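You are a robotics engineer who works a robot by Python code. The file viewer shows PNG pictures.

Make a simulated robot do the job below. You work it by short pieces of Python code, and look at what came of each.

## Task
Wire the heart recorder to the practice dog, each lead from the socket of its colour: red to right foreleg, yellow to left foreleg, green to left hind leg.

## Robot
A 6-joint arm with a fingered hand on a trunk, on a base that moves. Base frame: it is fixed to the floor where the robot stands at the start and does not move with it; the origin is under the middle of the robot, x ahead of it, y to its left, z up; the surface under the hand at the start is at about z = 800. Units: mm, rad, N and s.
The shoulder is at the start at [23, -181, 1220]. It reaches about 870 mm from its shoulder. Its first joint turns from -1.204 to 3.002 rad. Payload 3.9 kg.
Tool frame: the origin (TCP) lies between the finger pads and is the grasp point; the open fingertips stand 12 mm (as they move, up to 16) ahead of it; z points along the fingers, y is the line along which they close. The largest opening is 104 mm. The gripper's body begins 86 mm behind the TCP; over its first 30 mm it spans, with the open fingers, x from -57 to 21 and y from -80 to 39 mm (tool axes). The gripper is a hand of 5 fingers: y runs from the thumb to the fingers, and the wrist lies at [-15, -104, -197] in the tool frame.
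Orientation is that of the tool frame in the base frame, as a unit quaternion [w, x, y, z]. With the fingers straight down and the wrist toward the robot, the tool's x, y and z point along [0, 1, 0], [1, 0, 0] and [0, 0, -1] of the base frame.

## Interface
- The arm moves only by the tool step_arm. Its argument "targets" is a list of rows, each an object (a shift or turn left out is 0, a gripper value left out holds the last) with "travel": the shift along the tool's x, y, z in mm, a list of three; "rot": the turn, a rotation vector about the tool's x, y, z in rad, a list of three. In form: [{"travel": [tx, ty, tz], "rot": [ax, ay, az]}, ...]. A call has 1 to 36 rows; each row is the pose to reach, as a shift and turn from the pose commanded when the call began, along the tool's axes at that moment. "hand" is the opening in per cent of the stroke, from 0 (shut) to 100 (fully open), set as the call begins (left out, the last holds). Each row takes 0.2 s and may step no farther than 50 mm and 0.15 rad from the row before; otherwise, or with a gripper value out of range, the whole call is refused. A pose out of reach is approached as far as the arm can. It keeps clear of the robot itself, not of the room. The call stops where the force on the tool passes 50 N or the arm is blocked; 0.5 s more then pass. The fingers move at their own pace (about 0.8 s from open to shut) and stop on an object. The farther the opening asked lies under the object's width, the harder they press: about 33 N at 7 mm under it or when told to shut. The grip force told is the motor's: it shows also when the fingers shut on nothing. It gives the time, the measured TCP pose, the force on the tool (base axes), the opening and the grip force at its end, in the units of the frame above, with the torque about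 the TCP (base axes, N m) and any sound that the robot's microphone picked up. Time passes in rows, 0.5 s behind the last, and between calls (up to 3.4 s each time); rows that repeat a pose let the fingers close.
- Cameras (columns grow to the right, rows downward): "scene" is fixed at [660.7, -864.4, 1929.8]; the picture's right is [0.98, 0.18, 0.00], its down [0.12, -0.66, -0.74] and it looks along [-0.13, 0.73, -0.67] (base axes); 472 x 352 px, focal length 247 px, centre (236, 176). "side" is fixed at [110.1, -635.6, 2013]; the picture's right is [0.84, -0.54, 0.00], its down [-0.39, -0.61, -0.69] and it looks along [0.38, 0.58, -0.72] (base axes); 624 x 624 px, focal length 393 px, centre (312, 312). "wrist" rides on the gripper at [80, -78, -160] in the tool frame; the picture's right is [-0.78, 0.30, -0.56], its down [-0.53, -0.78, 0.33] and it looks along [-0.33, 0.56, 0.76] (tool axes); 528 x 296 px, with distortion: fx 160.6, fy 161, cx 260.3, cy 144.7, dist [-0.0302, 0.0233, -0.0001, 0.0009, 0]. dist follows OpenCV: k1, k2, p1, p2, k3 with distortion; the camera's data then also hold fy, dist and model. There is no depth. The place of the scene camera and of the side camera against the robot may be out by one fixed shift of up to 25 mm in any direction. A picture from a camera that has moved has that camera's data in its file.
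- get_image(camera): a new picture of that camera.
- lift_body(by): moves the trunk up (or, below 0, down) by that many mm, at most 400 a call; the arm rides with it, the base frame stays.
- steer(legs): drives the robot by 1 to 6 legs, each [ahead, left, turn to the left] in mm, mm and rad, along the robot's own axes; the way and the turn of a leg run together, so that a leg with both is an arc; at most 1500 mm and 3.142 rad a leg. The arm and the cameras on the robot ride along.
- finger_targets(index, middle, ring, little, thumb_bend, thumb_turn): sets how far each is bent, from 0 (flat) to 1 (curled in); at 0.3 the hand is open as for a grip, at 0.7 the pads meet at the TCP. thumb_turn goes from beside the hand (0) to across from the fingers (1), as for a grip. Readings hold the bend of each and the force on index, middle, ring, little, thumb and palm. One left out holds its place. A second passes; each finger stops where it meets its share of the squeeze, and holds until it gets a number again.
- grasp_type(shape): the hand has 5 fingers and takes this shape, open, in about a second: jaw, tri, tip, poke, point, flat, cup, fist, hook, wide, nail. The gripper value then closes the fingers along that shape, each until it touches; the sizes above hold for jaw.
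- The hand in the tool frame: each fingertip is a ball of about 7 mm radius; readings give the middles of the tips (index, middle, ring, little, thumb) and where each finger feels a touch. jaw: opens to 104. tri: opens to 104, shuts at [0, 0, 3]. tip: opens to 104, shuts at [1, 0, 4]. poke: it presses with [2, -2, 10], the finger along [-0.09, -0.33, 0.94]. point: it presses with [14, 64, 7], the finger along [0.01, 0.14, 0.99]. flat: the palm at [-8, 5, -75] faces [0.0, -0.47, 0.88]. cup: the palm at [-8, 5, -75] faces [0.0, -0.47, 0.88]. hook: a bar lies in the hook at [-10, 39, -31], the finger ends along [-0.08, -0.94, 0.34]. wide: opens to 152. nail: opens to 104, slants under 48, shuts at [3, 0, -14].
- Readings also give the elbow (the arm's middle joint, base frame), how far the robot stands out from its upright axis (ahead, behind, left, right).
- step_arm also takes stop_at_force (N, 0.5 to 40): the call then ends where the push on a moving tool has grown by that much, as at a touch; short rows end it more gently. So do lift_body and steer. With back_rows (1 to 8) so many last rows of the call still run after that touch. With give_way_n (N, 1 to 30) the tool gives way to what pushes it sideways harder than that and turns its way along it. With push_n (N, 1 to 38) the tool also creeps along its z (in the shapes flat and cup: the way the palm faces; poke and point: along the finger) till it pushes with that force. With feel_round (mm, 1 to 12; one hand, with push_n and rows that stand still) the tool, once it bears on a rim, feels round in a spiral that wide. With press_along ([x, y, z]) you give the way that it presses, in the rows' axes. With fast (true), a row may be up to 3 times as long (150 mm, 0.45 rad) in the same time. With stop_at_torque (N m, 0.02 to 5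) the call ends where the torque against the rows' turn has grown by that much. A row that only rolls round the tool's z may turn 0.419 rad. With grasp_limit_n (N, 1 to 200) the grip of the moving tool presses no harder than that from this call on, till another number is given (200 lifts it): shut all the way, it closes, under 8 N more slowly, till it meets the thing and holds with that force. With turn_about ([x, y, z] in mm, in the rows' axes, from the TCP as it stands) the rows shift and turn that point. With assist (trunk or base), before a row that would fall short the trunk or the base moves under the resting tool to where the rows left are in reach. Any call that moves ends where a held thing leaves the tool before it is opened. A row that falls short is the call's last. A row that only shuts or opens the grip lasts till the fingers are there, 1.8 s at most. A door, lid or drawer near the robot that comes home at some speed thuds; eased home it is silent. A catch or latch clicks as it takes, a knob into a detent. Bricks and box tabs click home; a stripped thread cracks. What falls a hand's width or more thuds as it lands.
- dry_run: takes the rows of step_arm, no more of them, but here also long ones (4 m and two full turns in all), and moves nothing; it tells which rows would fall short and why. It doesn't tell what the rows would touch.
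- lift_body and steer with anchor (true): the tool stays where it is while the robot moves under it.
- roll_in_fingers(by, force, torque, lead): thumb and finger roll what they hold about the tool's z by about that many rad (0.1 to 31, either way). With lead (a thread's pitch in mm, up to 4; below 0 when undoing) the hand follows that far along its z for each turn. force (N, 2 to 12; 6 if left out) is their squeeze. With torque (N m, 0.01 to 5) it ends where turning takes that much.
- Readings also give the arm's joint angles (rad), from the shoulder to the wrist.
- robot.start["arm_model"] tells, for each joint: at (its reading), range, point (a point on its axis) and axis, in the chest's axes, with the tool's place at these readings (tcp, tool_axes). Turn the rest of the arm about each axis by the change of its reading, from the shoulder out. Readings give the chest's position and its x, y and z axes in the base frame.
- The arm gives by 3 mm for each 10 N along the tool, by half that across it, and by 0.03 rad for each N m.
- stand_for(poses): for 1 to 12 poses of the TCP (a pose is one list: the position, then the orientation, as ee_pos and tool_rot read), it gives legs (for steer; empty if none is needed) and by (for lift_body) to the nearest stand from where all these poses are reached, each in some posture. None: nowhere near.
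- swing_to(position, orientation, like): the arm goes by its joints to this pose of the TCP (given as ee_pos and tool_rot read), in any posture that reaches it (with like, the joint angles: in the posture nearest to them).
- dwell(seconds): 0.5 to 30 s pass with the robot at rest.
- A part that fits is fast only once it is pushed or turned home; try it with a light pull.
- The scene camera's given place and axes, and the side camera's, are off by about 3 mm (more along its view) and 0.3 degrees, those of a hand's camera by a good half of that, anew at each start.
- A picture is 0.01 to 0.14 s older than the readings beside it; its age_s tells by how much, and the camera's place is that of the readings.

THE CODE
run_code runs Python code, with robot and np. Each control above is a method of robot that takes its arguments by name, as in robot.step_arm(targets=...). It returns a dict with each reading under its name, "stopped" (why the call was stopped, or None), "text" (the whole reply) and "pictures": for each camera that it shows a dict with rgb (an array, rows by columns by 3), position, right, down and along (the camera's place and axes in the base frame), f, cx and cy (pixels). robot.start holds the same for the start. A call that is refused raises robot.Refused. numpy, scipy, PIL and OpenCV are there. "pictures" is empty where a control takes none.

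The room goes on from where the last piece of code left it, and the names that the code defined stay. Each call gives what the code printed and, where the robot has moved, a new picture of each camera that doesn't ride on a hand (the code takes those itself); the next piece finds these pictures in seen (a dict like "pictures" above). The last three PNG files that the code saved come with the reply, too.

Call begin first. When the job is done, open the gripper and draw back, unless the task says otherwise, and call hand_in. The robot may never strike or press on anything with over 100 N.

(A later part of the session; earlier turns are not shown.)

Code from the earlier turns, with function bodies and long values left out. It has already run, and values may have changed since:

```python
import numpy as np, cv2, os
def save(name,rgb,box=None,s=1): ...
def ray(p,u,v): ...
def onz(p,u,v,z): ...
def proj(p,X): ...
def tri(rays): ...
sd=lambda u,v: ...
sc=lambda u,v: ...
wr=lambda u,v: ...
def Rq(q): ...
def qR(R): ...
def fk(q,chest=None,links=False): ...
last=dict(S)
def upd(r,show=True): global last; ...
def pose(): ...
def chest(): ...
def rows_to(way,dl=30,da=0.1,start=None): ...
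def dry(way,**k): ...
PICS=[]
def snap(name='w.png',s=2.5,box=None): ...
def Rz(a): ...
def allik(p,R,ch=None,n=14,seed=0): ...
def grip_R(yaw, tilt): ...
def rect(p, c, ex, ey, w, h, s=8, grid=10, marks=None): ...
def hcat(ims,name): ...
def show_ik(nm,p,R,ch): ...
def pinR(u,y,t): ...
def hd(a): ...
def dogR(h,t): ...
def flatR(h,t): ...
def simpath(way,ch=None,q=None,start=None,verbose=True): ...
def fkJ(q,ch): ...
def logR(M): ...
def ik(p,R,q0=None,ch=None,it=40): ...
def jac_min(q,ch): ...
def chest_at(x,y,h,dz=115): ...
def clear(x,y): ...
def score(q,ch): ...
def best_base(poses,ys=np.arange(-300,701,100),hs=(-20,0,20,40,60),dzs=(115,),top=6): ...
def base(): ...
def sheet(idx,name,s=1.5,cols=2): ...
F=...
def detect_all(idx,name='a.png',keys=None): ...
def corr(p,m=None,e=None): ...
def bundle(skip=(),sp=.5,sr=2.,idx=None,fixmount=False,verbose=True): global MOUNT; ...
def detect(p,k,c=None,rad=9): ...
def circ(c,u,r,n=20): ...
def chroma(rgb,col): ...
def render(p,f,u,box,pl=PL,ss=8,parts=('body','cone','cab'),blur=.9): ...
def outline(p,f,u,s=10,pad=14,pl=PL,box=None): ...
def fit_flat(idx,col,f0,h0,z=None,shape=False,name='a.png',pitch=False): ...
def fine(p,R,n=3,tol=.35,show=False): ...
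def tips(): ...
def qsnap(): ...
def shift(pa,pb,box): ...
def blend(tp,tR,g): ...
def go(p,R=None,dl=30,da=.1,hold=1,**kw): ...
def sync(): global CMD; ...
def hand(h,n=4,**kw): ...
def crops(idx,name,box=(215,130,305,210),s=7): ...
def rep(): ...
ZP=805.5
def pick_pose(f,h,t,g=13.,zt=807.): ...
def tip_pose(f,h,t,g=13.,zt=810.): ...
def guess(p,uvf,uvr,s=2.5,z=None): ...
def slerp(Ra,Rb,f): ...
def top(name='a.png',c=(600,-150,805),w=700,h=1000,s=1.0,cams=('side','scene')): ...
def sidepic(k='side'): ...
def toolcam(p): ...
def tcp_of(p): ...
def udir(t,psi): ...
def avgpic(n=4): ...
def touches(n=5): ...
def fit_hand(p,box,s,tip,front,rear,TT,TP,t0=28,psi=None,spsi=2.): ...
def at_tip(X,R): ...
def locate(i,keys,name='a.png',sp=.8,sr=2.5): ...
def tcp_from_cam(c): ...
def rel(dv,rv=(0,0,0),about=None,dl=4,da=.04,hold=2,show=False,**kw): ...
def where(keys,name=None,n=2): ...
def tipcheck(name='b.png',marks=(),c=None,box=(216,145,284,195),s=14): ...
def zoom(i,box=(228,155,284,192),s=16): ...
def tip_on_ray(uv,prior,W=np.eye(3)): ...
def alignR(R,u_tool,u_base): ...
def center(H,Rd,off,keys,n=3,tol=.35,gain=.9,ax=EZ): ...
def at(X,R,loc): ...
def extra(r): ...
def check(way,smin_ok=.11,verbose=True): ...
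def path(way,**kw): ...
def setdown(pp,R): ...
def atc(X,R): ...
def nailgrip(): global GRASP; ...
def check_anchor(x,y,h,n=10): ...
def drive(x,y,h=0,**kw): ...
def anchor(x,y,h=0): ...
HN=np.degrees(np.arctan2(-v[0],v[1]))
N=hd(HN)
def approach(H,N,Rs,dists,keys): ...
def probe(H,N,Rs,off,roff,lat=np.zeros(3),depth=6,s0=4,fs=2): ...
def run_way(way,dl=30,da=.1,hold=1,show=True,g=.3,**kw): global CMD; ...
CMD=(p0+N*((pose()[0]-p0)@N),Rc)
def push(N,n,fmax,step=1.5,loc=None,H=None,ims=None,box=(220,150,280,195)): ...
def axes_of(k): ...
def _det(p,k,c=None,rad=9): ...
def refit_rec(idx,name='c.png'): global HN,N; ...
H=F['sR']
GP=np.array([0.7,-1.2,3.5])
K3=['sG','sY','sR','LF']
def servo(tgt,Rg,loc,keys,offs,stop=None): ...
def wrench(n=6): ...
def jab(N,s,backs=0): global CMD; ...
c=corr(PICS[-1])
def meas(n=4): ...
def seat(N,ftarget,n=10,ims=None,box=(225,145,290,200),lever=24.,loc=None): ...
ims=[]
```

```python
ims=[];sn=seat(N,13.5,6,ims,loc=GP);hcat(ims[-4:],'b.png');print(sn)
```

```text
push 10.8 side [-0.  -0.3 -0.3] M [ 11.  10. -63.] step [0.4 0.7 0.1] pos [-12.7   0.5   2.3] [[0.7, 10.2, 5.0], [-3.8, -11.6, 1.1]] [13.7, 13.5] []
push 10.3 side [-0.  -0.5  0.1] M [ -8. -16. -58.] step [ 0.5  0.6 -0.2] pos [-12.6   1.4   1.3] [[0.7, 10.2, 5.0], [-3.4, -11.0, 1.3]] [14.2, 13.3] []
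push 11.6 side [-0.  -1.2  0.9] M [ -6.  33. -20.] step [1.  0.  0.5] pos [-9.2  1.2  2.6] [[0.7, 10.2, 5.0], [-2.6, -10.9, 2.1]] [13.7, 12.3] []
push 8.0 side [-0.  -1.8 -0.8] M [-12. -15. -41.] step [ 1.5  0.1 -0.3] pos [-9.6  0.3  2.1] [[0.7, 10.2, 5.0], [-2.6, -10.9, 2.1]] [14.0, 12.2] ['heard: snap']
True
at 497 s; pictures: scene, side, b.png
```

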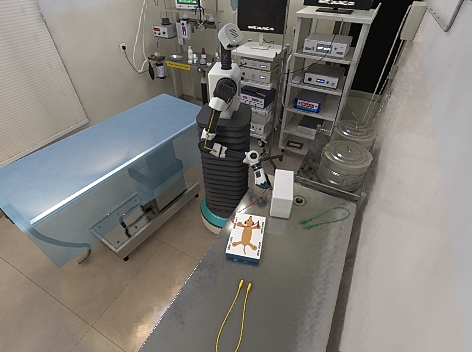

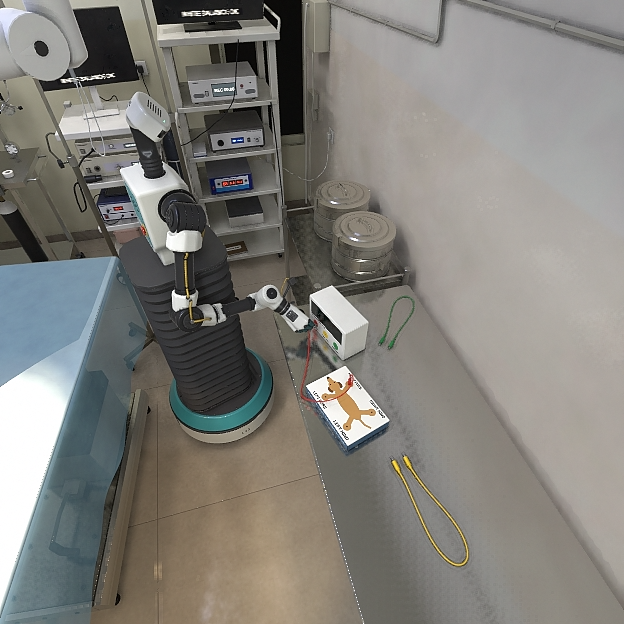

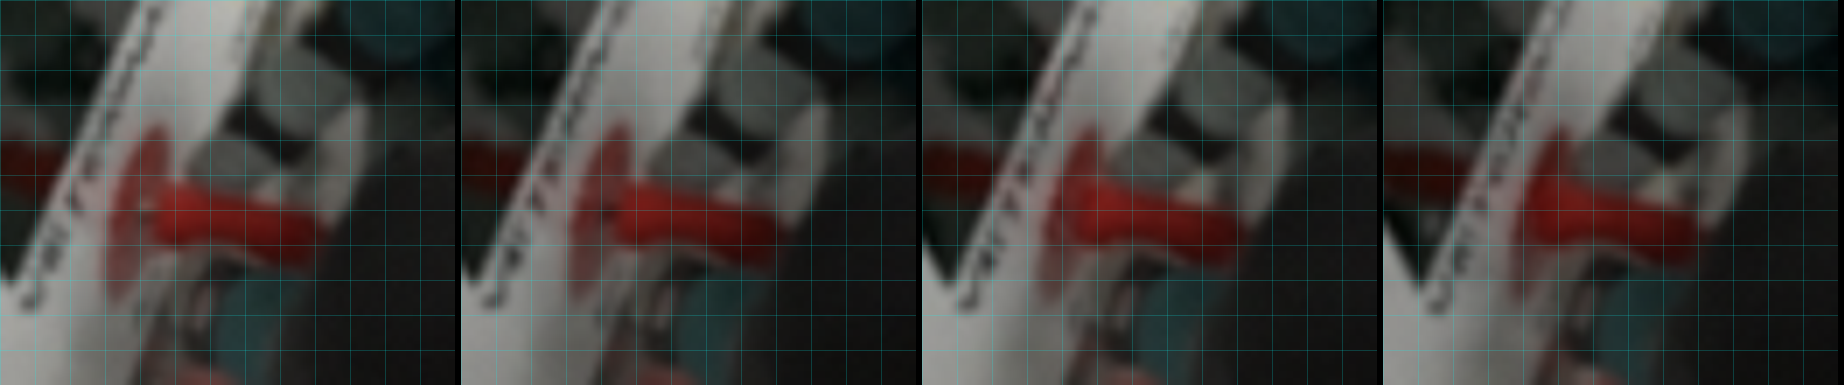

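```python
sn=seat(N,12,3,None,loc=GP)
def letgo(N,n=4):
    for k in range(n):
        Fm=np.array(upd(robot.step_arm(targets=[{}]*2),False)['mean force'])
        if -Fm@N<3.5:break
        rel(-N*min(2.5,(-Fm@N-2)*.6),dl=1,hold=1)
    hand(30,6,grasp_limit_n=6);sync()
letgo(N)
rel([0,0,28]-N*22,dl=5)
idx=[];avgpic(2);idx.append(len(PICS)-1)
path([(CMD[0]+[-20,0,15],flatR(HN,46))],dl=8,da=.04,show=False);avgpic(2);idx.append(len(PICS)-1)
refit_rec(idx);H=F['sR']
hcat([outline(locate(i,K3,None),H,N,11) for i in idx],'b.png');save('a.png',PICS[-1]['rgb'],None,2.5)
```

```text
push 9.1 side [-0.  -1.9  0.5] M [ -6.   8. -46.] step [1.5 0.2 0.2] pos [-9.1  0.4  2.1] [[0.7, 10.2, 5.0], [-4.0, -11.3, 2.1]] [14.1, 12.4] []
push 11.0 side [-0.  -2.3  1.4] M [ 26.   6. -60.] step [0.2 0.3 0.3] pos [-8.1  0.7  2. ] [[0.7, 10.2, 5.0], [-4.7, -11.7, 1.9]] [13.3, 11.3] []
push 11.9 side [-0.  -2.2  0.1] M [ 46.   6. -52.] step [0.  0.2 0.1] pos [-8.1  0.8  2.1] [[0.7, 10.2, 5.0], [-4.7, -11.7, 1.9]] [13.3, 11.3] []
stop: None | pos [688.2, 262.2, 848.7] F [-0.1, 0.0, -0.5] T [-0.02, 0.0, -0.02] open 31.7 grip 0.0 ff [0.1, 0.0, 0.0, 0.0, 0.0, 0.1] []
[646. 262. 892.] q [-0.64  0.36  1.97 -0.73 -0.92  2.49] smin 0.31 err 0.000 q2min 0.33 elbow [ 193.  366. 1072.]
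recorder [701.37 191.6   -0.97] moved {'sG': [2.5, 2.1], 'sY': [4.8, 2.1], 'sR': [7.2, 2.1]} rms 0.29
pose corr [ 0.61  0.37  0.32 -2.48  0.43  1.27] res {'sG': [-0.1, 0.1], 'sY': [0.2, -0.7], 'sR': [0.1, 0.3], 'LF': [-0.1, 0.5]}
pose corr [-0.34 -0.48  0.39  0.08 -1.48  3.78] res {'sG': [-0.7, -0.1], 'sY': [-0.2, -0.5], 'sR': [0.2, -0.3], 'LF': [0.4, 0.9]}
at 515 s; pictures: scene, side, c.png, b.png, a.png
```

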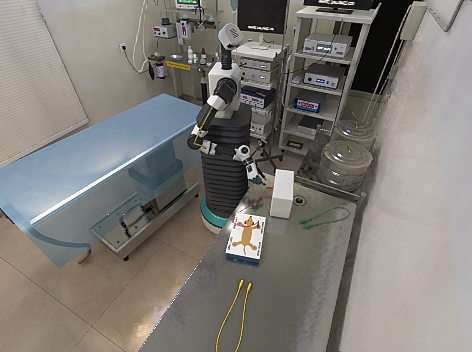

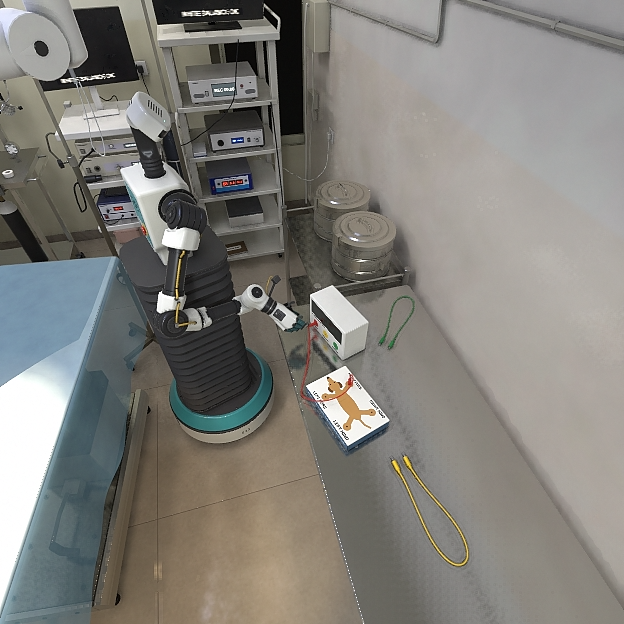

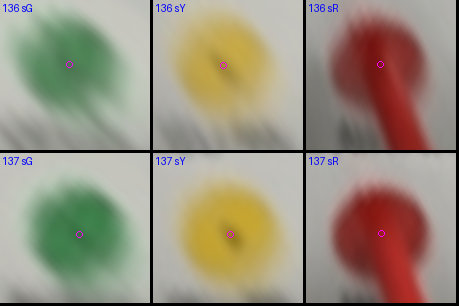

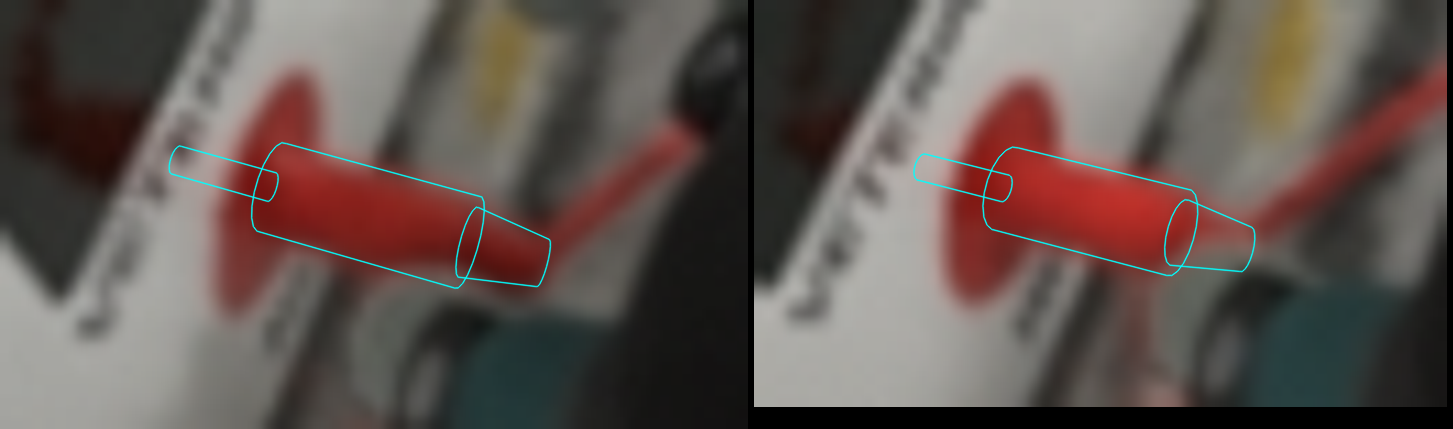

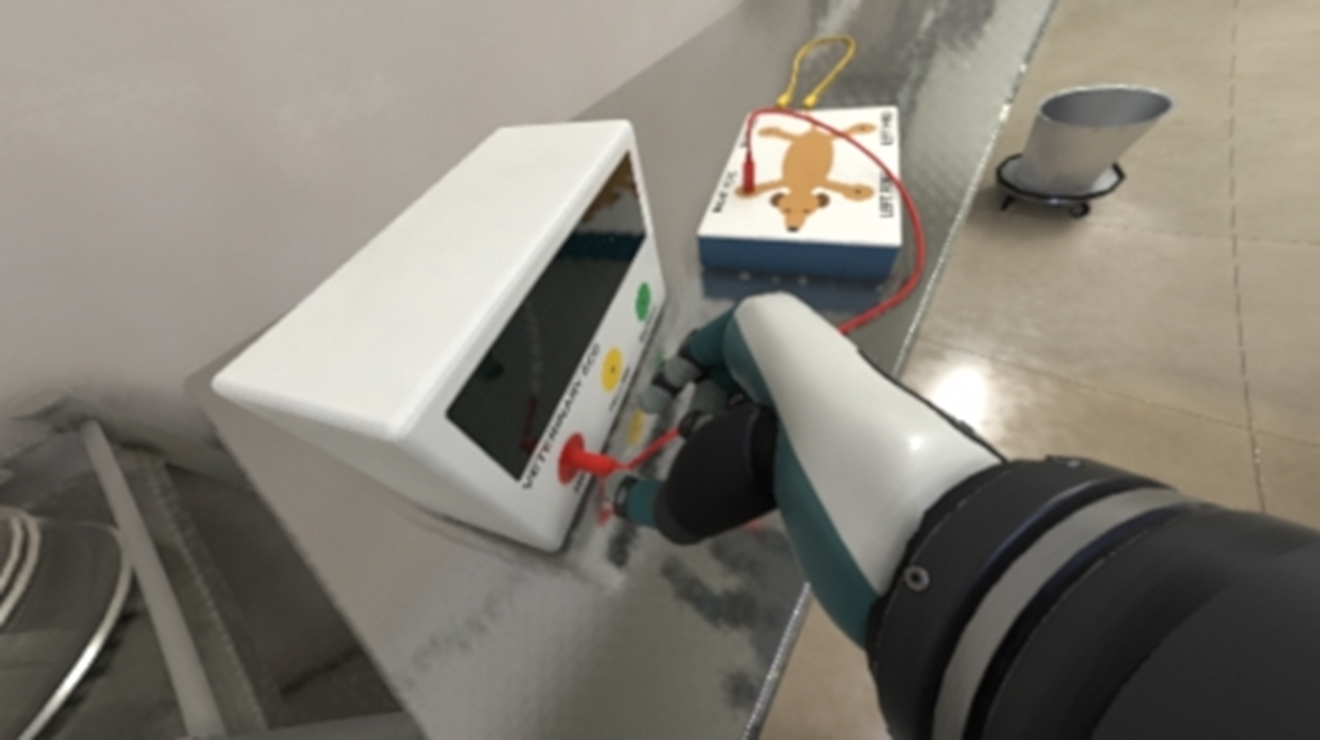

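```python
path([([620,240,1000],flatR(10,30))],dl=15)
print('pick');best_base([([600,-345,795],flatR(78,28)),([600,-345,900],flatR(78,28))],ys=np.arange(-300,201,50),hs=(-20,0,20),top=4)
print('both');best_base([([600,-345,795],flatR(78,28)),([553,-42,860],dogR(-10,26)),([541,-42,860],dogR(-10,46))],ys=np.arange(-300,301,50),hs=(-20,-10,0,10,20),top=4)
print('LF');best_base([([553,-42,860],dogR(0,26)),([541,-42,860],dogR(0,46)),([553,-42,960],dogR(0,26))],ys=np.arange(-100,401,50),hs=(-20,-10,0,10,20),top=4)
top('a.png',c=(600,0,842),w=500,h=700,s=1.6)
```

```text
[ 620.  240. 1000.] q [-0.83  0.9   2.43 -0.22 -1.33  2.37] smin 0.04 err 0.188 q2min 0.43 elbow [ 223.  222. 1177.]
Traceback (most recent call last):
  File "code87", line 2, in <module>
    path([([620,240,1000],flatR(10,30))],dl=15)
    ~~~~^^^^^^^^^^^^^^^^^^^^^^^^^^^^^^^^^^^^^^^
  File "code59", line 13, in path
    assert check(way),'path not ok'
           ~~~~~^^^^^
AssertionError: path not ok
at 515 s; pictures: none, as the robot has not moved
```

```python
path([([645,290,965],flatR(12,32))],dl=15)
drive(290,540,0)
path([([640,210,1020],flatR(35,28))],dl=15)
print('pick');best_base([([600,-345,795],flatR(78,28)),([600,-345,900],flatR(78,28))],ys=np.arange(-300,201,50),hs=(-20,0,20),top=4)
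print('both');best_base([([600,-345,795],flatR(78,28)),([553,-42,860],dogR(-10,26)),([541,-42,860],dogR(-10,46))],ys=np.arange(-300,301,50),hs=(-20,-10,0,10,20),top=4)
print('LF');best_base([([553,-42,860],dogR(0,26)),([541,-42,860],dogR(0,46)),([553,-42,960],dogR(0,26))],ys=np.arange(-100,401,50),hs=(-20,-10,0,10,20),top=4)
top('a.png',c=(600,0,842),w=500,h=700,s=1.6);snap('b.png')
```

```text
[645. 290. 965.] q [-0.65  0.53  2.35 -0.34 -1.28  2.01] smin 0.16 err 0.000 q2min 0.38 elbow [ 206.  315. 1092.]
stop: None | pos [643.8, 290.2, 965.3] F [-0.1, -0.5, 0.4] T [-0.01, 0.0, -0.01] open 31.7 grip 0.2 ff [0.1, 0.0, 0.0, 0.1, 0.1, 0.1] []
stop: None | pos [586.2, 158.8, 964.1] F [0.0, 0.2, -0.4] T [-0.01, -0.04, 0.03] open 31.7 grip 0.1 ff [0.0, 0.1, 0.0, 0.0, 0.1, 0.1] []
base [290.9   535.1    -0.005] []
[ 640.  210. 1020.] q [-0.42  0.6   2.47 -0.01 -1.39  1.56] smin 0.11 err 0.000 q2min 0.54 elbow [ 212.  164. 1076.]
Traceback (most recent call last):
  File "code88", line 4, in <module>
    path([([640,210,1020],flatR(35,28))],dl=15)
    ~~~~^^^^^^^^^^^^^^^^^^^^^^^^^^^^^^^^^^^^^^^
  File "code59", line 13, in path
    assert check(way),'path not ok'
           ~~~~~^^^^^
AssertionError: path not ok
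at 519 s; pictures: scene, side
```

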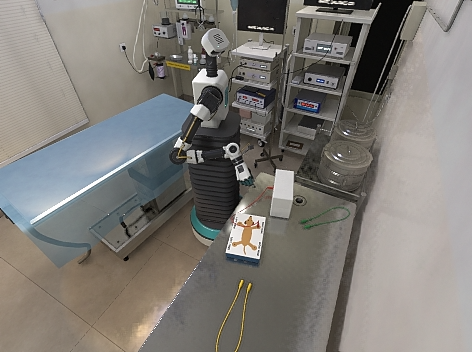

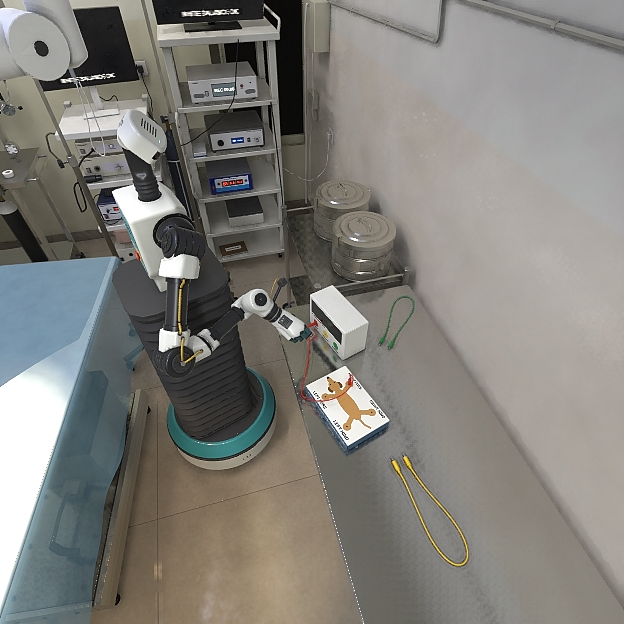

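```python
path([([660,170,990],flatR(25,28)),([740,190,1020],flatR(45,28))],dl=15)
print('pick');best_base([([600,-345,795],flatR(78,28)),([600,-345,900],flatR(78,28))],ys=np.arange(-300,201,50),hs=(-20,0,20),top=4)
print('both');best_base([([600,-345,795],flatR(78,28)),([553,-42,860],dogR(-10,26)),([541,-42,860],dogR(-10,46))],ys=np.arange(-300,301,50),hs=(-20,-10,0,10,20),top=4)
print('LF');best_base([([553,-42,860],dogR(0,26)),([541,-42,860],dogR(0,46)),([553,-42,960],dogR(0,26))],ys=np.arange(-100,401,50),hs=(-20,-10,0,10,20),top=4)
top('a.png',c=(600,0,842),w=500,h=700,s=1.6);snap('b.png')
```

```text
[660. 170. 990.] q [-0.35  0.55  2.3  -0.09 -1.37  1.64] smin 0.16 err 0.000 q2min 0.54 elbow [ 228.  179. 1061.]
[ 740.  190. 1020.] q [-0.07  0.59  2.17  0.25 -1.32  1.26] smin 0.18 err 0.000 q2min 0.57 elbow [ 306.  166. 1062.]
stop: None | pos [660.8, 172.9, 989.9] F [0.0, -0.5, -0.2] T [0.02, 0.01, 0.02] open 31.7 grip 0.1 ff [0.1, 0.0, 0.0, 0.0, 0.1, 0.0] []
stop: None | pos [741.0, 190.5, 1020.3] F [-0.2, 0.1, -0.3] T [-0.01, -0.02, 0.0] open 31.7 grip 0.1 ff [0.0, 0.1, 0.0, 0.0, 0.0, 0.0] []
pick
1.05 (114, np.int64(-50), 0, 115) [[0.09, 0.34, 1.43, 0.73, -0.81, 0.16], [0.04, 0.45, 1.76, 0.68, -1.02, 0.42]]
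0.96 (66, np.int64(-200), 20, 115) [[-0.1, 0.3, 1.57, 0.3, -0.68, 0.72], [-0.14, 0.43, 1.91, 0.31, -0.96, 0.89]]
0.94 (-5, np.int64(-200), 20, 115) [[0.14, 0.3, 1.31, 0.4, -0.68, 0.6], [0.1, 0.41, 1.66, 0.38, -0.96, 0.77]]
0.88 (130, np.int64(0), 0, 115) [[0.06, 0.47, 1.4, 0.91, -0.78, 0.1], [-0.02, 0.63, 1.74, 0.86, -0.92, 0.41]]
both
0.41 (178, np.int64(150), 0, 115) [[0.12, 0.76, 1.03, 1.51, -0.79, -0.39], [-0.49, 0.19, 2.07, 1.02, -0.55, -2.21], [-0.41, 0.19, 2.14, 0.75, -0.92, -1.71]]
0.36 (110, np.int64(100), 10, 115) [[-0.01, 0.81, 1.12, 1.5, -0.63, -0.19], [-0.4, 0.1, 1.99, 0.76, -0.48, -2.0], [-0.32, 0.14, 2.07, 0.58, -0.87, -1.55]]
0.25 (162, np.int64(100), 10, 115) [[-0.27, 0.9, 1.32, 1.6, -0.49, -0.13], [-0.55, 0.08, 2.09, 0.8, -0.44, -2.07], [-0.48, 0.12, 2.18, 0.57, -0.83, -1.58]]
0.22 (37, np.int64(50), 20, 115) [[-0.04, 0.83, 1.09, 1.45, -0.53, -0.02], [-0.27, 0.09, 1.85, 0.47, -0.39, -1.69], [-0.21, 0.17, 1.94, 0.45, -0.8, -1.35]]
LF
0.88 (149, np.int64(200), -10, 115) [[-0.19, 0.31, 1.84, 1.35, -0.88, -2.45], [-0.1, 0.26, 1.9, 1.04, -1.2, -1.99], [-0.21, 0.41, 2.14, 1.21, -0.92, -2.09]]
0.83 (127, np.int64(250), -10, 115) [[-0.08, 0.42, 1.69, 1.51, -0.89, -2.51], [-0.0, 0.38, 1.76, 1.18, -1.18, -2.04], [-0.12, 0.56, 2.0, 1.4, -0.87, -2.15]]
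0.8 (82, np.int64(150), 0, 115) [[-0.15, 0.26, 1.8, 1.21, -0.76, -2.33], [-0.06, 0.24, 1.86, 0.93, -1.09, -1.87], [-0.17, 0.33, 2.1, 1.02, -0.86, -1.96]]
0.78 (209, np.int64(250), -20, 115) [[-0.16, 0.36, 1.8, 1.47, -1.03, -2.56], [-0.08, 0.3, 1.88, 1.15, -1.32, -2.11], [-0.19, 0.5, 2.11, 1.42, -1.0, -2.22]]
pic 138
at 523 s; pictures: scene, side, a.png, b.png
```

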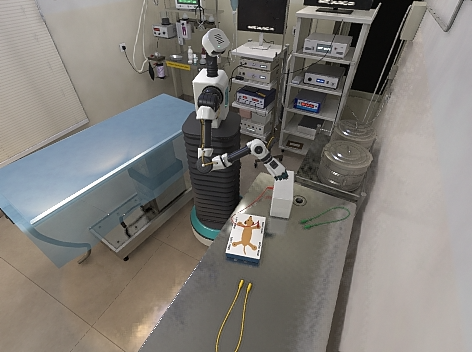

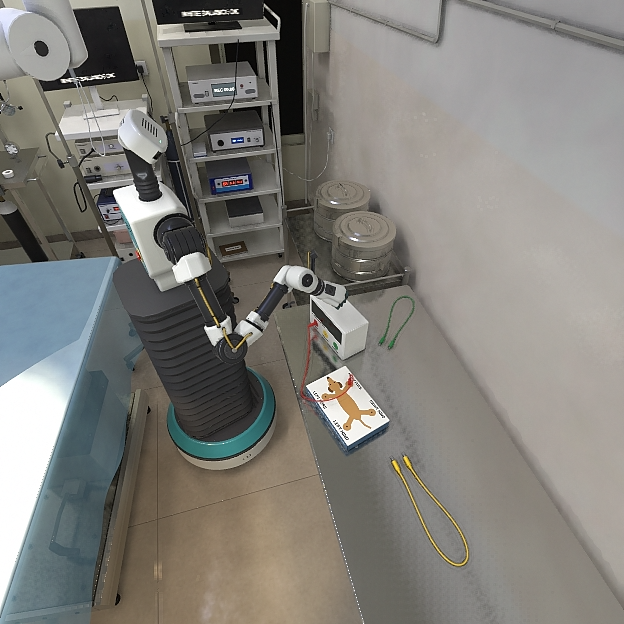

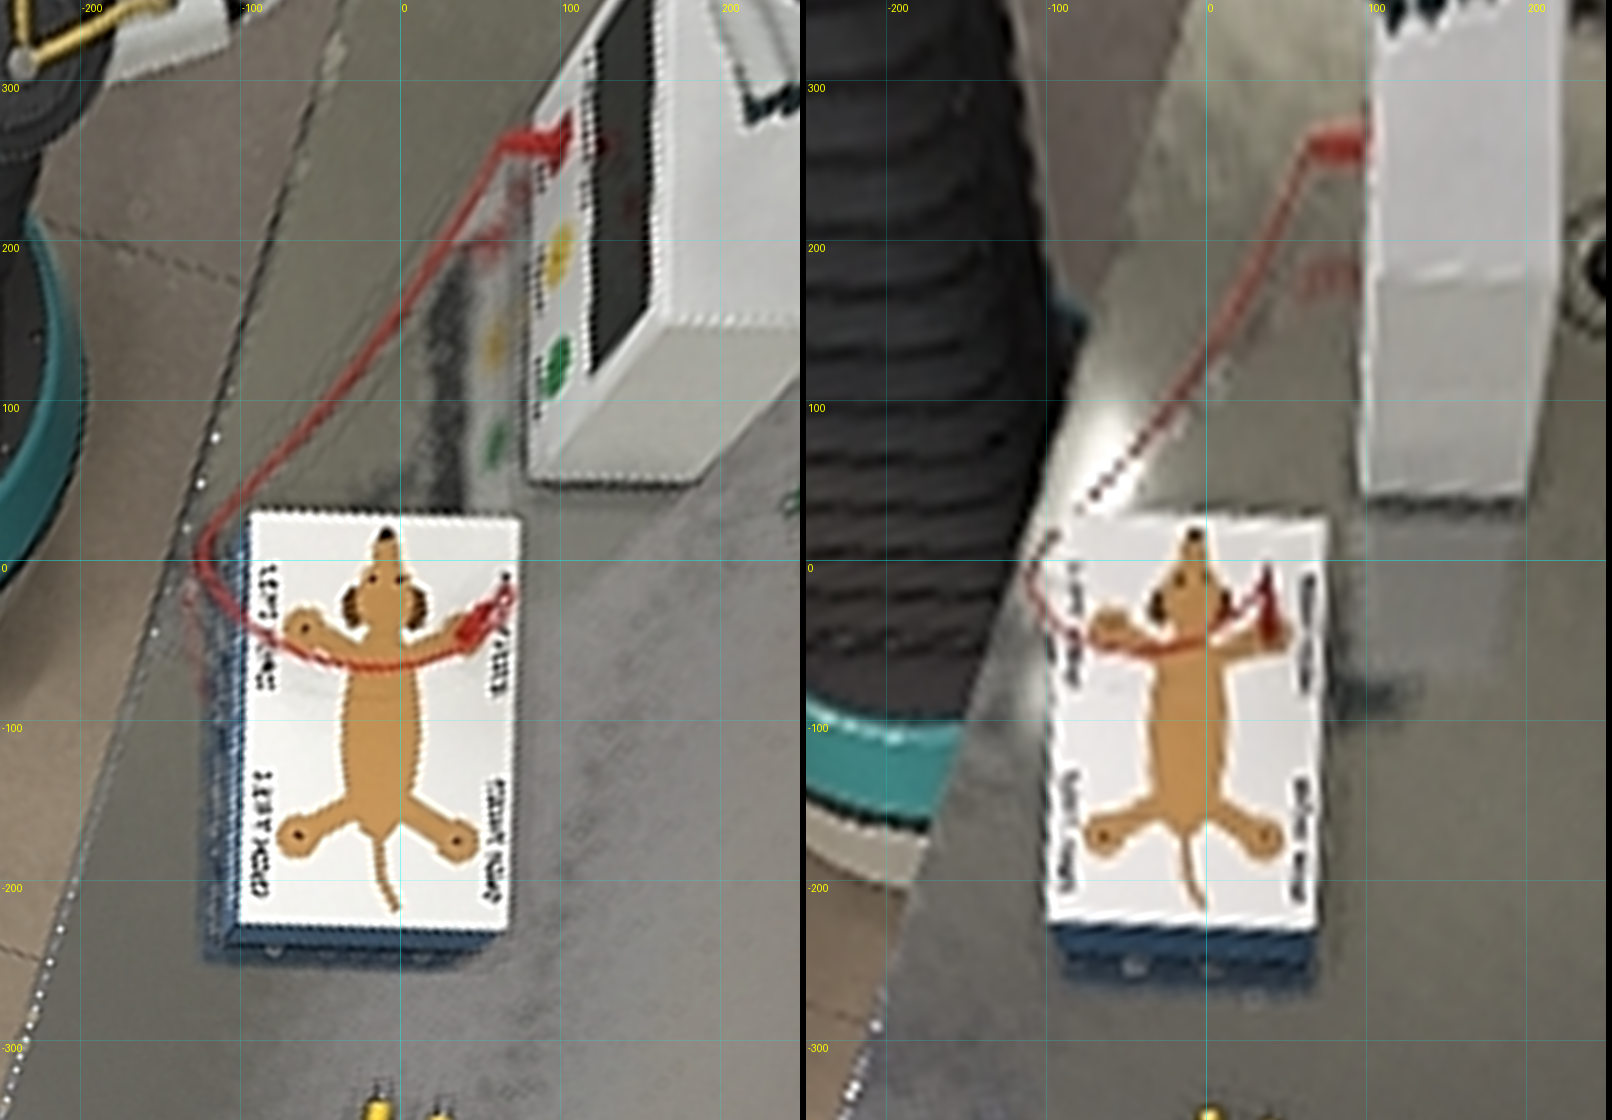

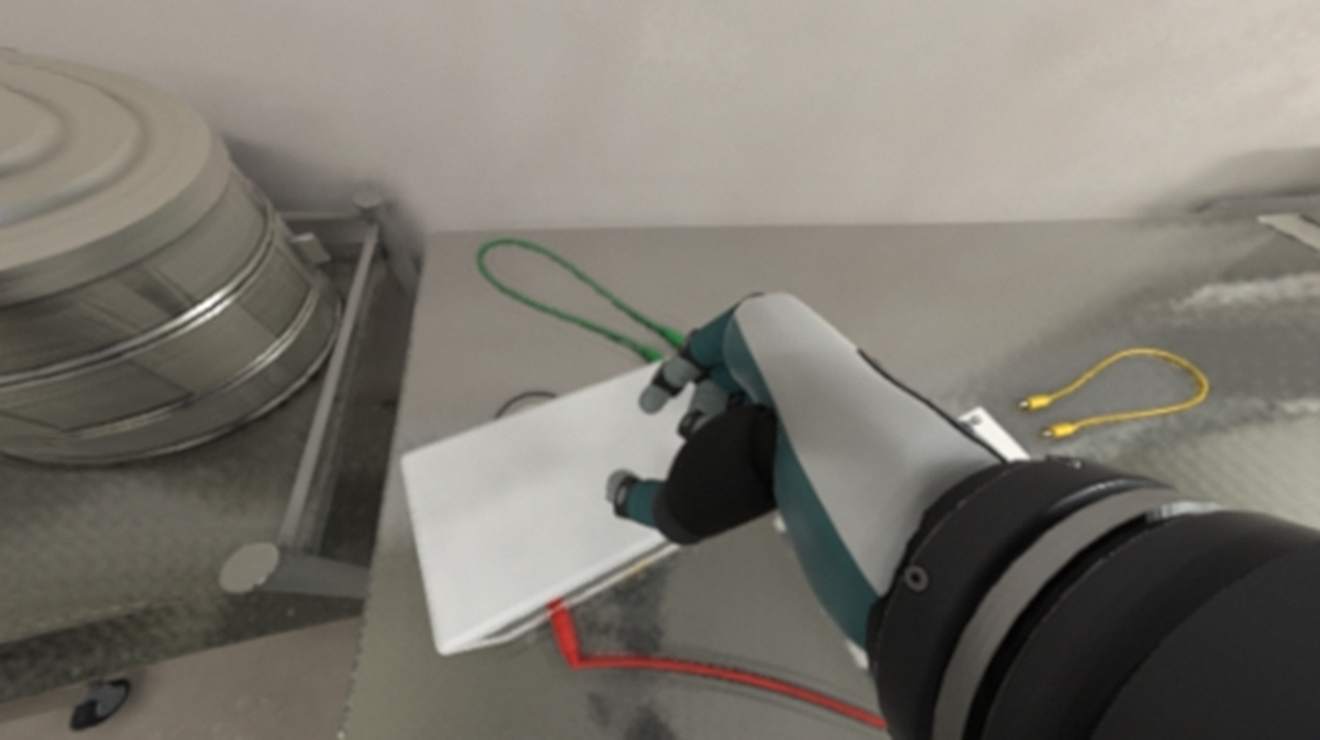

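```python
drive(115,-30,0)
upd(robot.grasp_type(shape='nail'),False);hand(22,6,grasp_limit_n=5)
R=flatR(80,28)
path([([690,-370,870],R)],dl=20);avgpic(2);j=len(PICS)-1
save('a.png',PICS[-1]['rgb'],None,2.5)
yA=fit_flat([j],'y',[602,-337,ZP],78,z=ZP,name='b.png')
yB=fit_flat([j],'y',[641,-347,ZP],78,z=ZP,name='c.png')
```

```text
stop: None | pos [548.6, -368.3, 1019.3] F [0.5, 0.5, -0.9] T [0.0, -0.01, -0.01] open 31.7 grip 0.0 ff [0.0, 0.0, 0.1, 0.0, 0.1, 0.0] []
base [105.    -15.6    -0.027] []
stop: None | pos [549.1, -369.8, 1020.1] F [-0.5, 0.1, -0.7] T [0.0, -0.02, 0.02] open 23.6 grip 0.0 ff [0.0, 0.1, 0.0, 0.1, 0.0, 0.0] []
[ 690. -370.  870.] q [ 0.52  0.39  1.05  0.84 -0.97 -0.03] smin 0.25 err 0.000 q2min 0.39 elbow [ 285. -328. 1087.]
stop: None | pos [689.9, -369.1, 870.1] F [0.7, -0.1, -0.4] T [0.0, 0.03, 0.01] open 23.8 grip 0.0 ff [0.0, 0.1, 0.0, 0.0, 0.0, 0.0] []
plug [ 603.04 -331.92  805.5    77.43    5.9    27.5     0.  ] rms 0.057
plug [ 641.58 -341.28  805.5    77.56    5.9    27.5     0.  ] rms 0.05
at 535 s; pictures: scene, side, a.png, b.png, c.png
```

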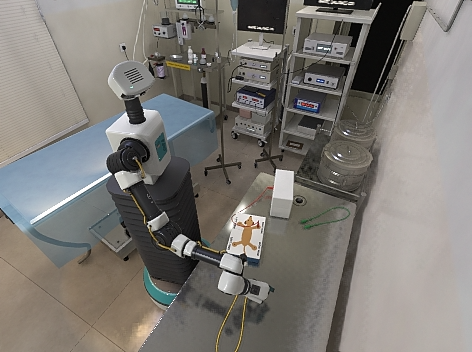

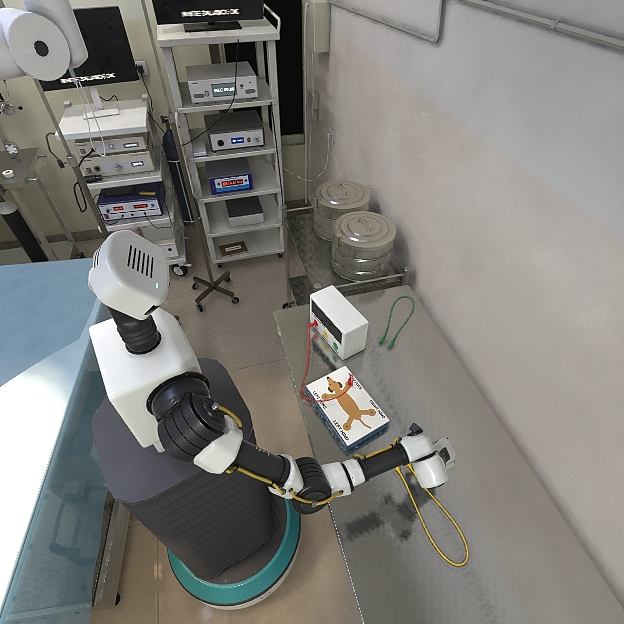

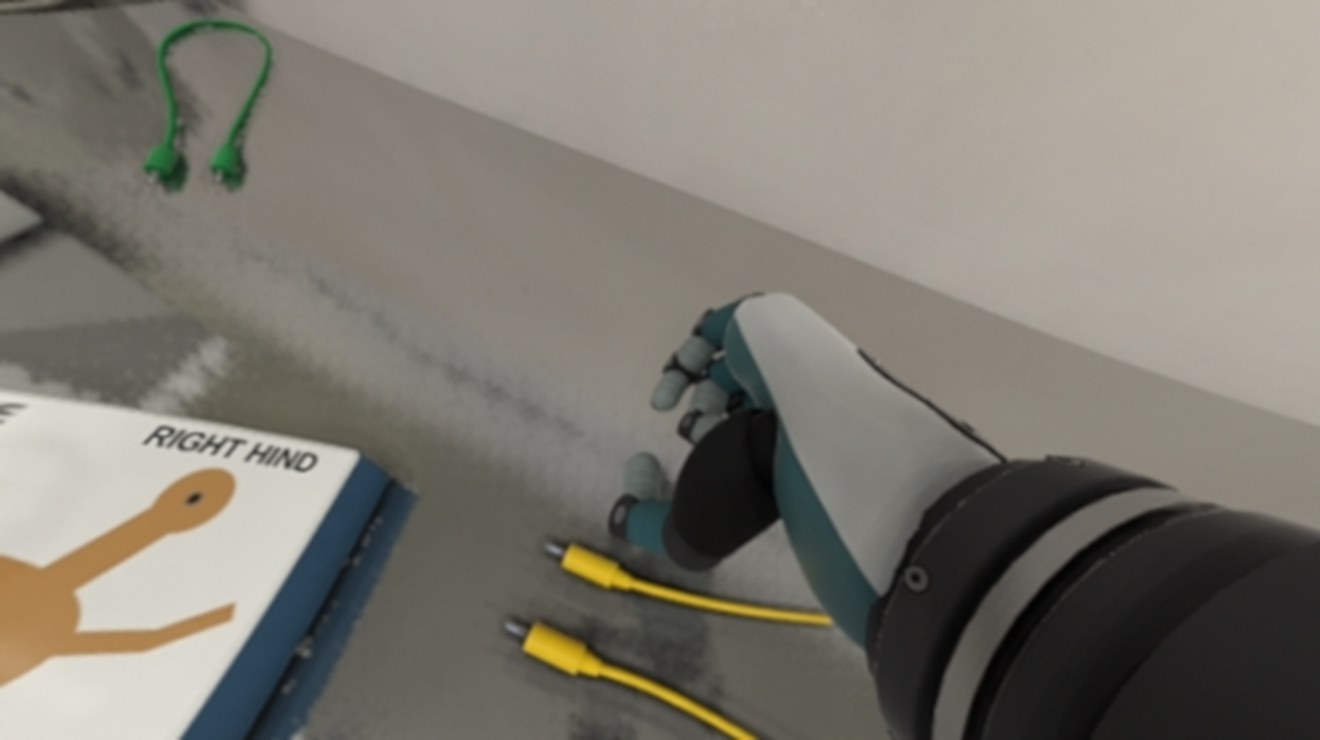

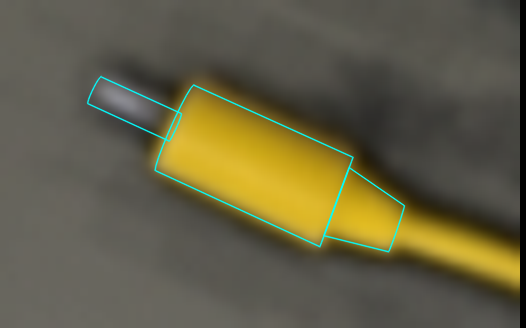

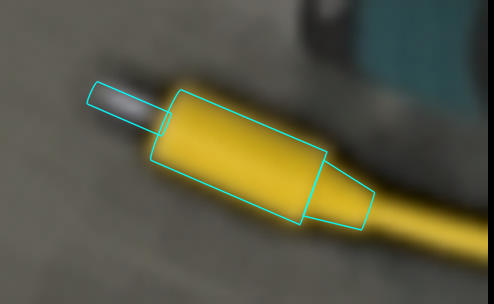

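```python
pp,R=pick_pose(yA[0],yA[1],28,g=13.5)
setdown(pp,R)
avgpic(2);zoom(len(PICS)-1,(205,105,315,215),8).save('a.png')
```

```text
[ 602. -341.  823.] q [ 0.14  0.4   1.43  0.78 -0.87  0.16] smin 0.27 err 0.000 q2min 0.39 elbow [ 180. -328. 1039.]
off [ 0.77 -1.73 15.22]
   z 802.1 Fz [-0.05, 0.66, 2.43] ff [2.7, 0.1, 0.1, 0.0, 0.0, 0.0] tips [[2.0, 18.4, -13.2], [1.5, -19.0, -15.0]] tipz [814.8 816. ] touch [([-3.1, 36.6, -15.3], 814.3)]
at 541 s; pictures: scene, side, a.png
```

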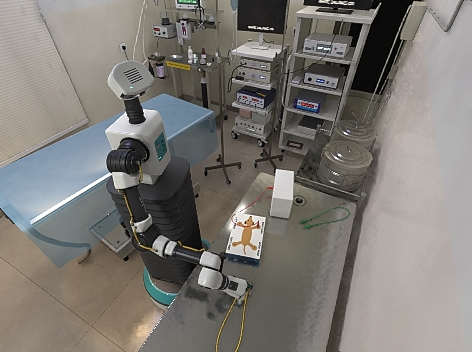

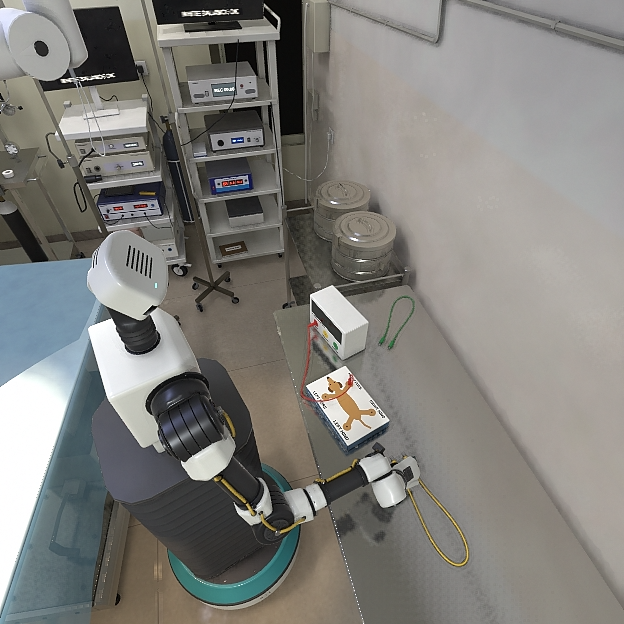

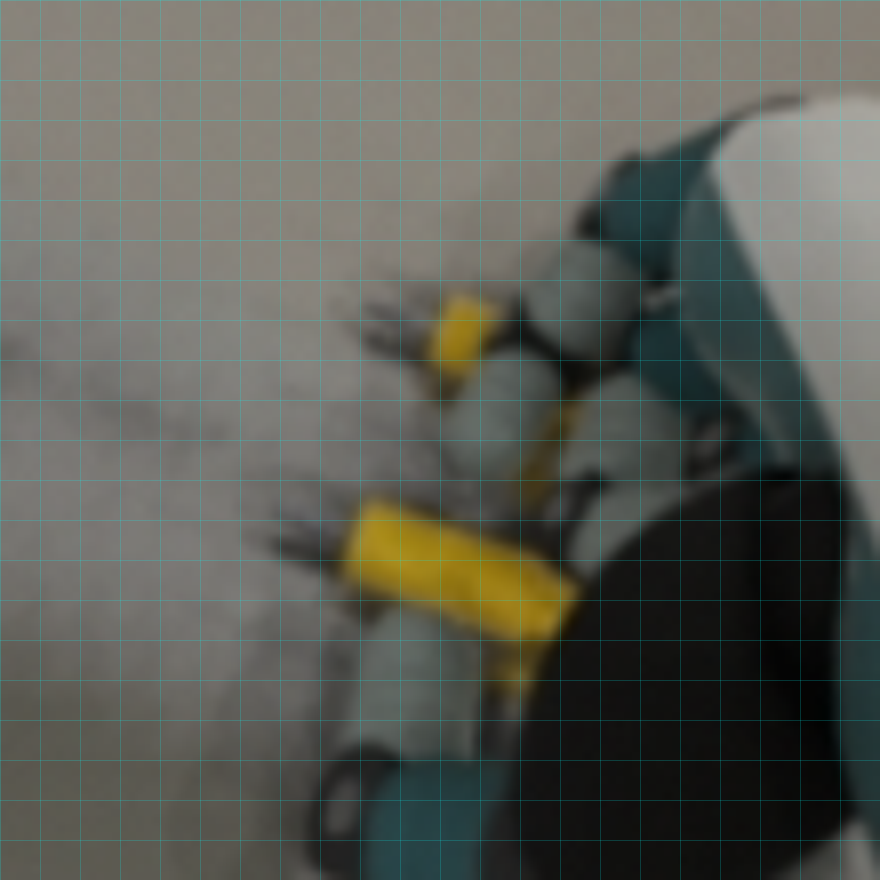

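```python
rel([0,0,45],dl=10)
upd(robot.grasp_type(shape='tip'),False);hand(20,6)
tp,R=tip_pose(yA[0],yA[1],30,g=19,zt=811.5)
path([(tp+[0,0,15],R)],dl=10,show=False);go(tp+[0,0,5],R,dl=4,show=False);go(tp+[0,0,-6],R,dl=1,stop_at_force=2.5,hold=0,show=False);upd(robot.step_arm(targets=[{}]*2),False);rep()
rel([0,0,1.5],dl=1)
r=rel(hd(yA[1]+90)*30,dl=2.5,stop_at_force=4,show=True)
avgpic(1);zoom(len(PICS)-1,(205,105,315,215),7).save('b.png')
rel([0,0,40],dl=8);rel([65,-10,5],dl=15)
upd(robot.grasp_type(shape='nail'),False);hand(22,6)
avgpic(2);save('a.png',PICS[-1]['rgb'],None,2.5)
```

```text
stop: None | pos [601.5, -341.7, 846.2] F [0.2, -0.6, -0.2] T [0.0, -0.02, 0.03] open 20.6 grip 0.0 ff [0.1, 0.0, 0.1, 0.0, 0.0, 0.0] []
[ 599. -353.  829.] q [ 0.14  0.44  1.42  0.87 -0.87  0.15] smin 0.30 err 0.000 q2min 0.43 elbow [ 178. -343. 1045.]
   z 813.3 Fz [0.11, -0.19, 0.67] ff [0.0, 0.0, 0.0, 0.0, 0.2, 0.0] tips [[0.3, 16.5, 4.4], [-0.1, -19.7, 3.1]] tipz [809.7 810.5] touch []
stop: None | pos [569.7, -346.0, 814.5] F [1.0, 0.5, 1.2] T [-0.03, 0.0, 0.01] open 21.5 grip 0.2 ff [0.1, 0.0, 0.0, 0.1, 0.0, 0.0] []
stop: None | pos [636.0, -356.1, 859.2] F [0.8, 0.0, 0.5] T [0.01, -0.05, -0.03] open 22.5 grip 0.1 ff [0.0, 0.0, 0.1, 0.0, 0.0, 0.0] []
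at 563 s; pictures: scene, side, b.png, a.png
```

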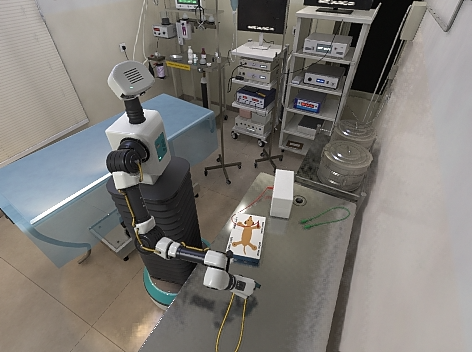

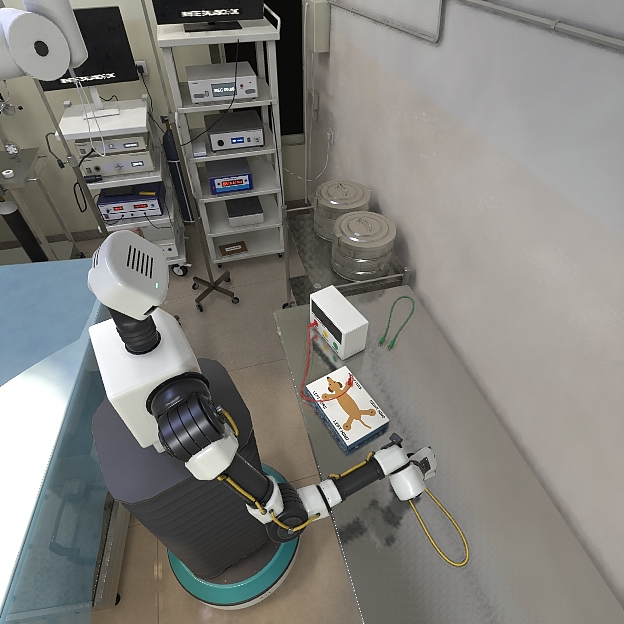

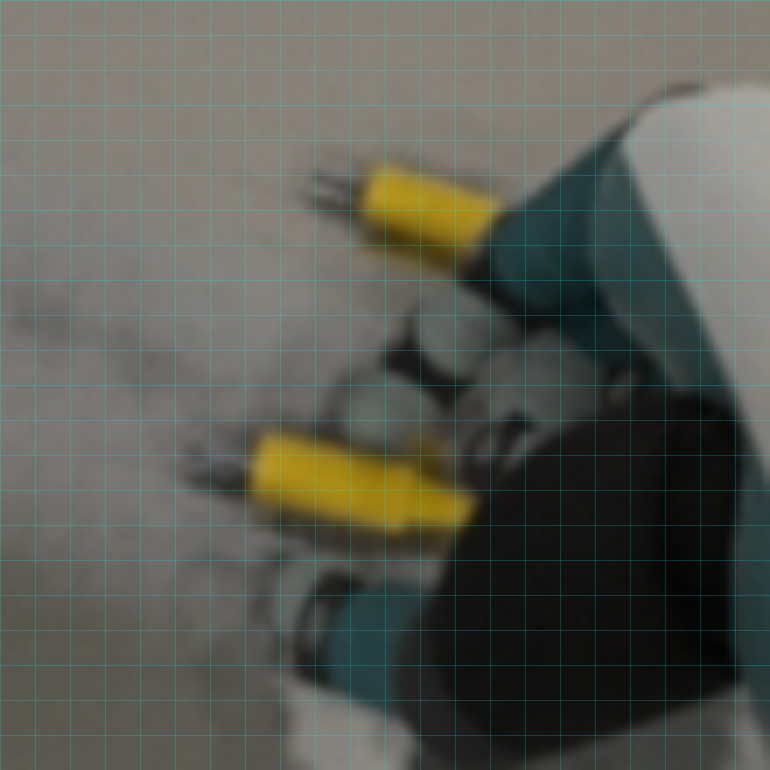

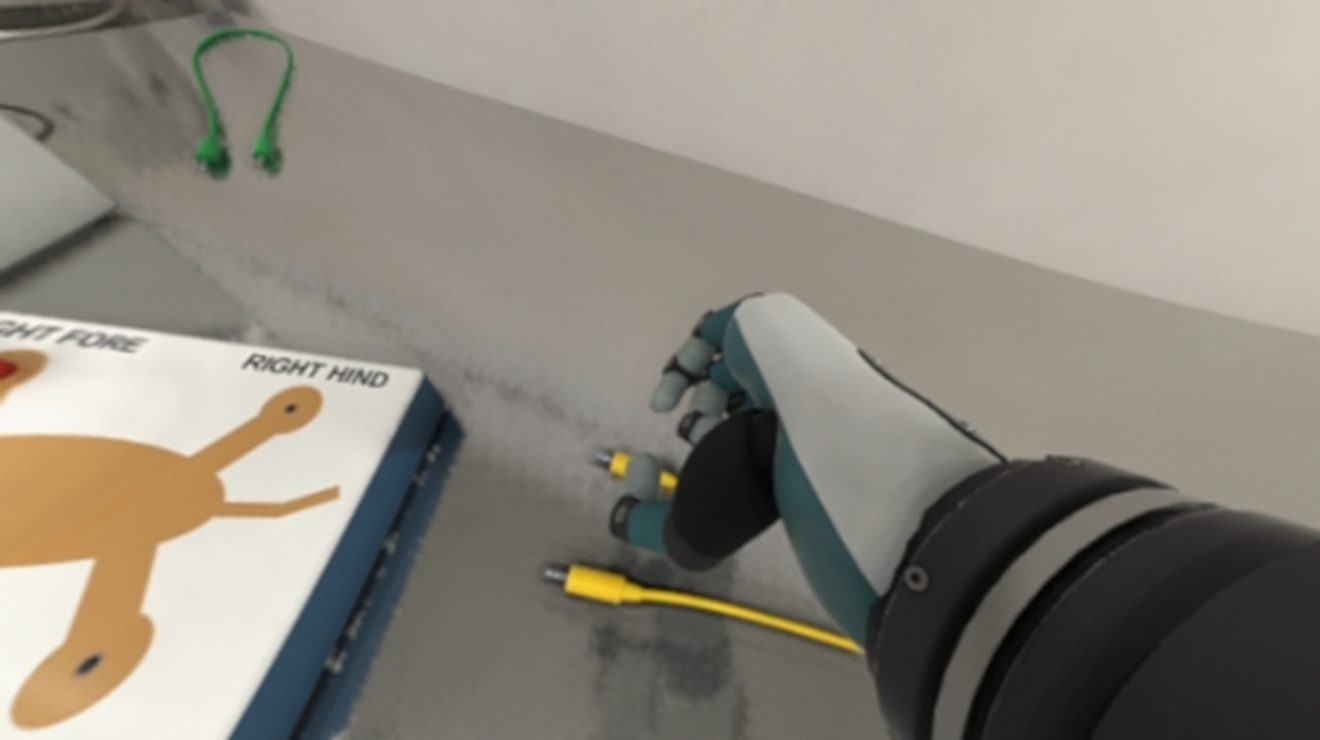

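```python
f0,h0=guess(PICS[-1],(567,578),(622,589))
yA=fit_flat([len(PICS)-1],'y',f0,h0,z=ZP,name='c.png')
pp,R=pick_pose(yA[0],yA[1],28,g=13.5)
setdown(pp,R)
if pose()[0][2]<796.5: print(nailgrip())
else: avgpic(2);zoom(len(PICS)-1,(205,105,315,215),8).save('a.png')
```

```text
plug [ 576.8  -327.32  805.5    84.41    5.9    27.5     0.  ] rms 0.049
[ 576. -336.  823.] q [ 0.09  0.44  1.48  0.91 -0.92  0.04] smin 0.32 err 0.000 q2min 0.44 elbow [ 164. -343. 1043.]
off [-1.    1.29 15.62]
   z 793.7 Fz [0.19, -0.28, 1.93] ff [0.0, 0.7, 0.1, 0.0, 1.6, 0.1] tips [[1.3, 17.8, -14.5], [2.0, -18.6, -14.4]] tipz [807.1 807.3] touch [([-11.0, 3.7, -24.6], 810.2), ([-1.8, -21.4, -7.0], 799.0)]
   z 793.5 Fz [0.43, -0.06, 2.59] ff [5.4, 0.1, 0.0, 0.1, 5.9, 0.1] tips [[4.6, 10.1, -13.9], [2.7, -12.9, -16.2]] tipz [807.9 809. ] touch [([3.8, 6.1, -13.0], 806.8), ([2.3, -10.0, -13.2], 806.2)]
   z 798.3 Fz [0.04, -0.19, -0.54] ff [3.5, 0.0, 0.0, 0.1, 3.3, 0.1] tips [[3.0, 9.2, -12.9], [2.7, -12.7, -14.8]] tipz [811.1 812.6] touch [([3.0, 4.8, -13.0], 811.2), ([2.1, -7.4, -14.3], 811.9)]
stop: None | pos [576.1, -336.7, 798.7] F [-0.3, 0.3, -0.1] T [-0.04, 0.01, -0.01] open 6.9 grip 3.7 ff [4.0, 0.0, 0.0, 0.0, 3.9, 0.1] []
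stop: None | pos [576.0, -336.6, 798.7] F [0.9, 1.0, 0.7] T [0.0, -0.01, 0.0] open 6.0 grip 5.8 ff [5.8, 0.0, 0.1, 0.0, 5.7, 0.1] []
stop: None | pos [576.0, -336.6, 798.7] F [0.0, 0.2, -0.7] T [0.0, -0.04, 0.01] open 6.1 grip 8.2 ff [7.1, 0.0, 0.1, 0.0, 7.0, 0.1] []
   z 798.7 Fz [0.04, -0.12, 0.06] ff [7.1, 0.0, 0.1, 0.0, 7.0, 0.1] tips [[4.0, 8.4, -13.5], [3.1, -13.3, -15.2]] tipz [812.5 813.5] touch [([4.0, 4.4, -13.6], 812.6), ([3.1, -7.7, -13.0], 811.6)]
True
at 578 s; pictures: scene, side, c.png, a.png
```

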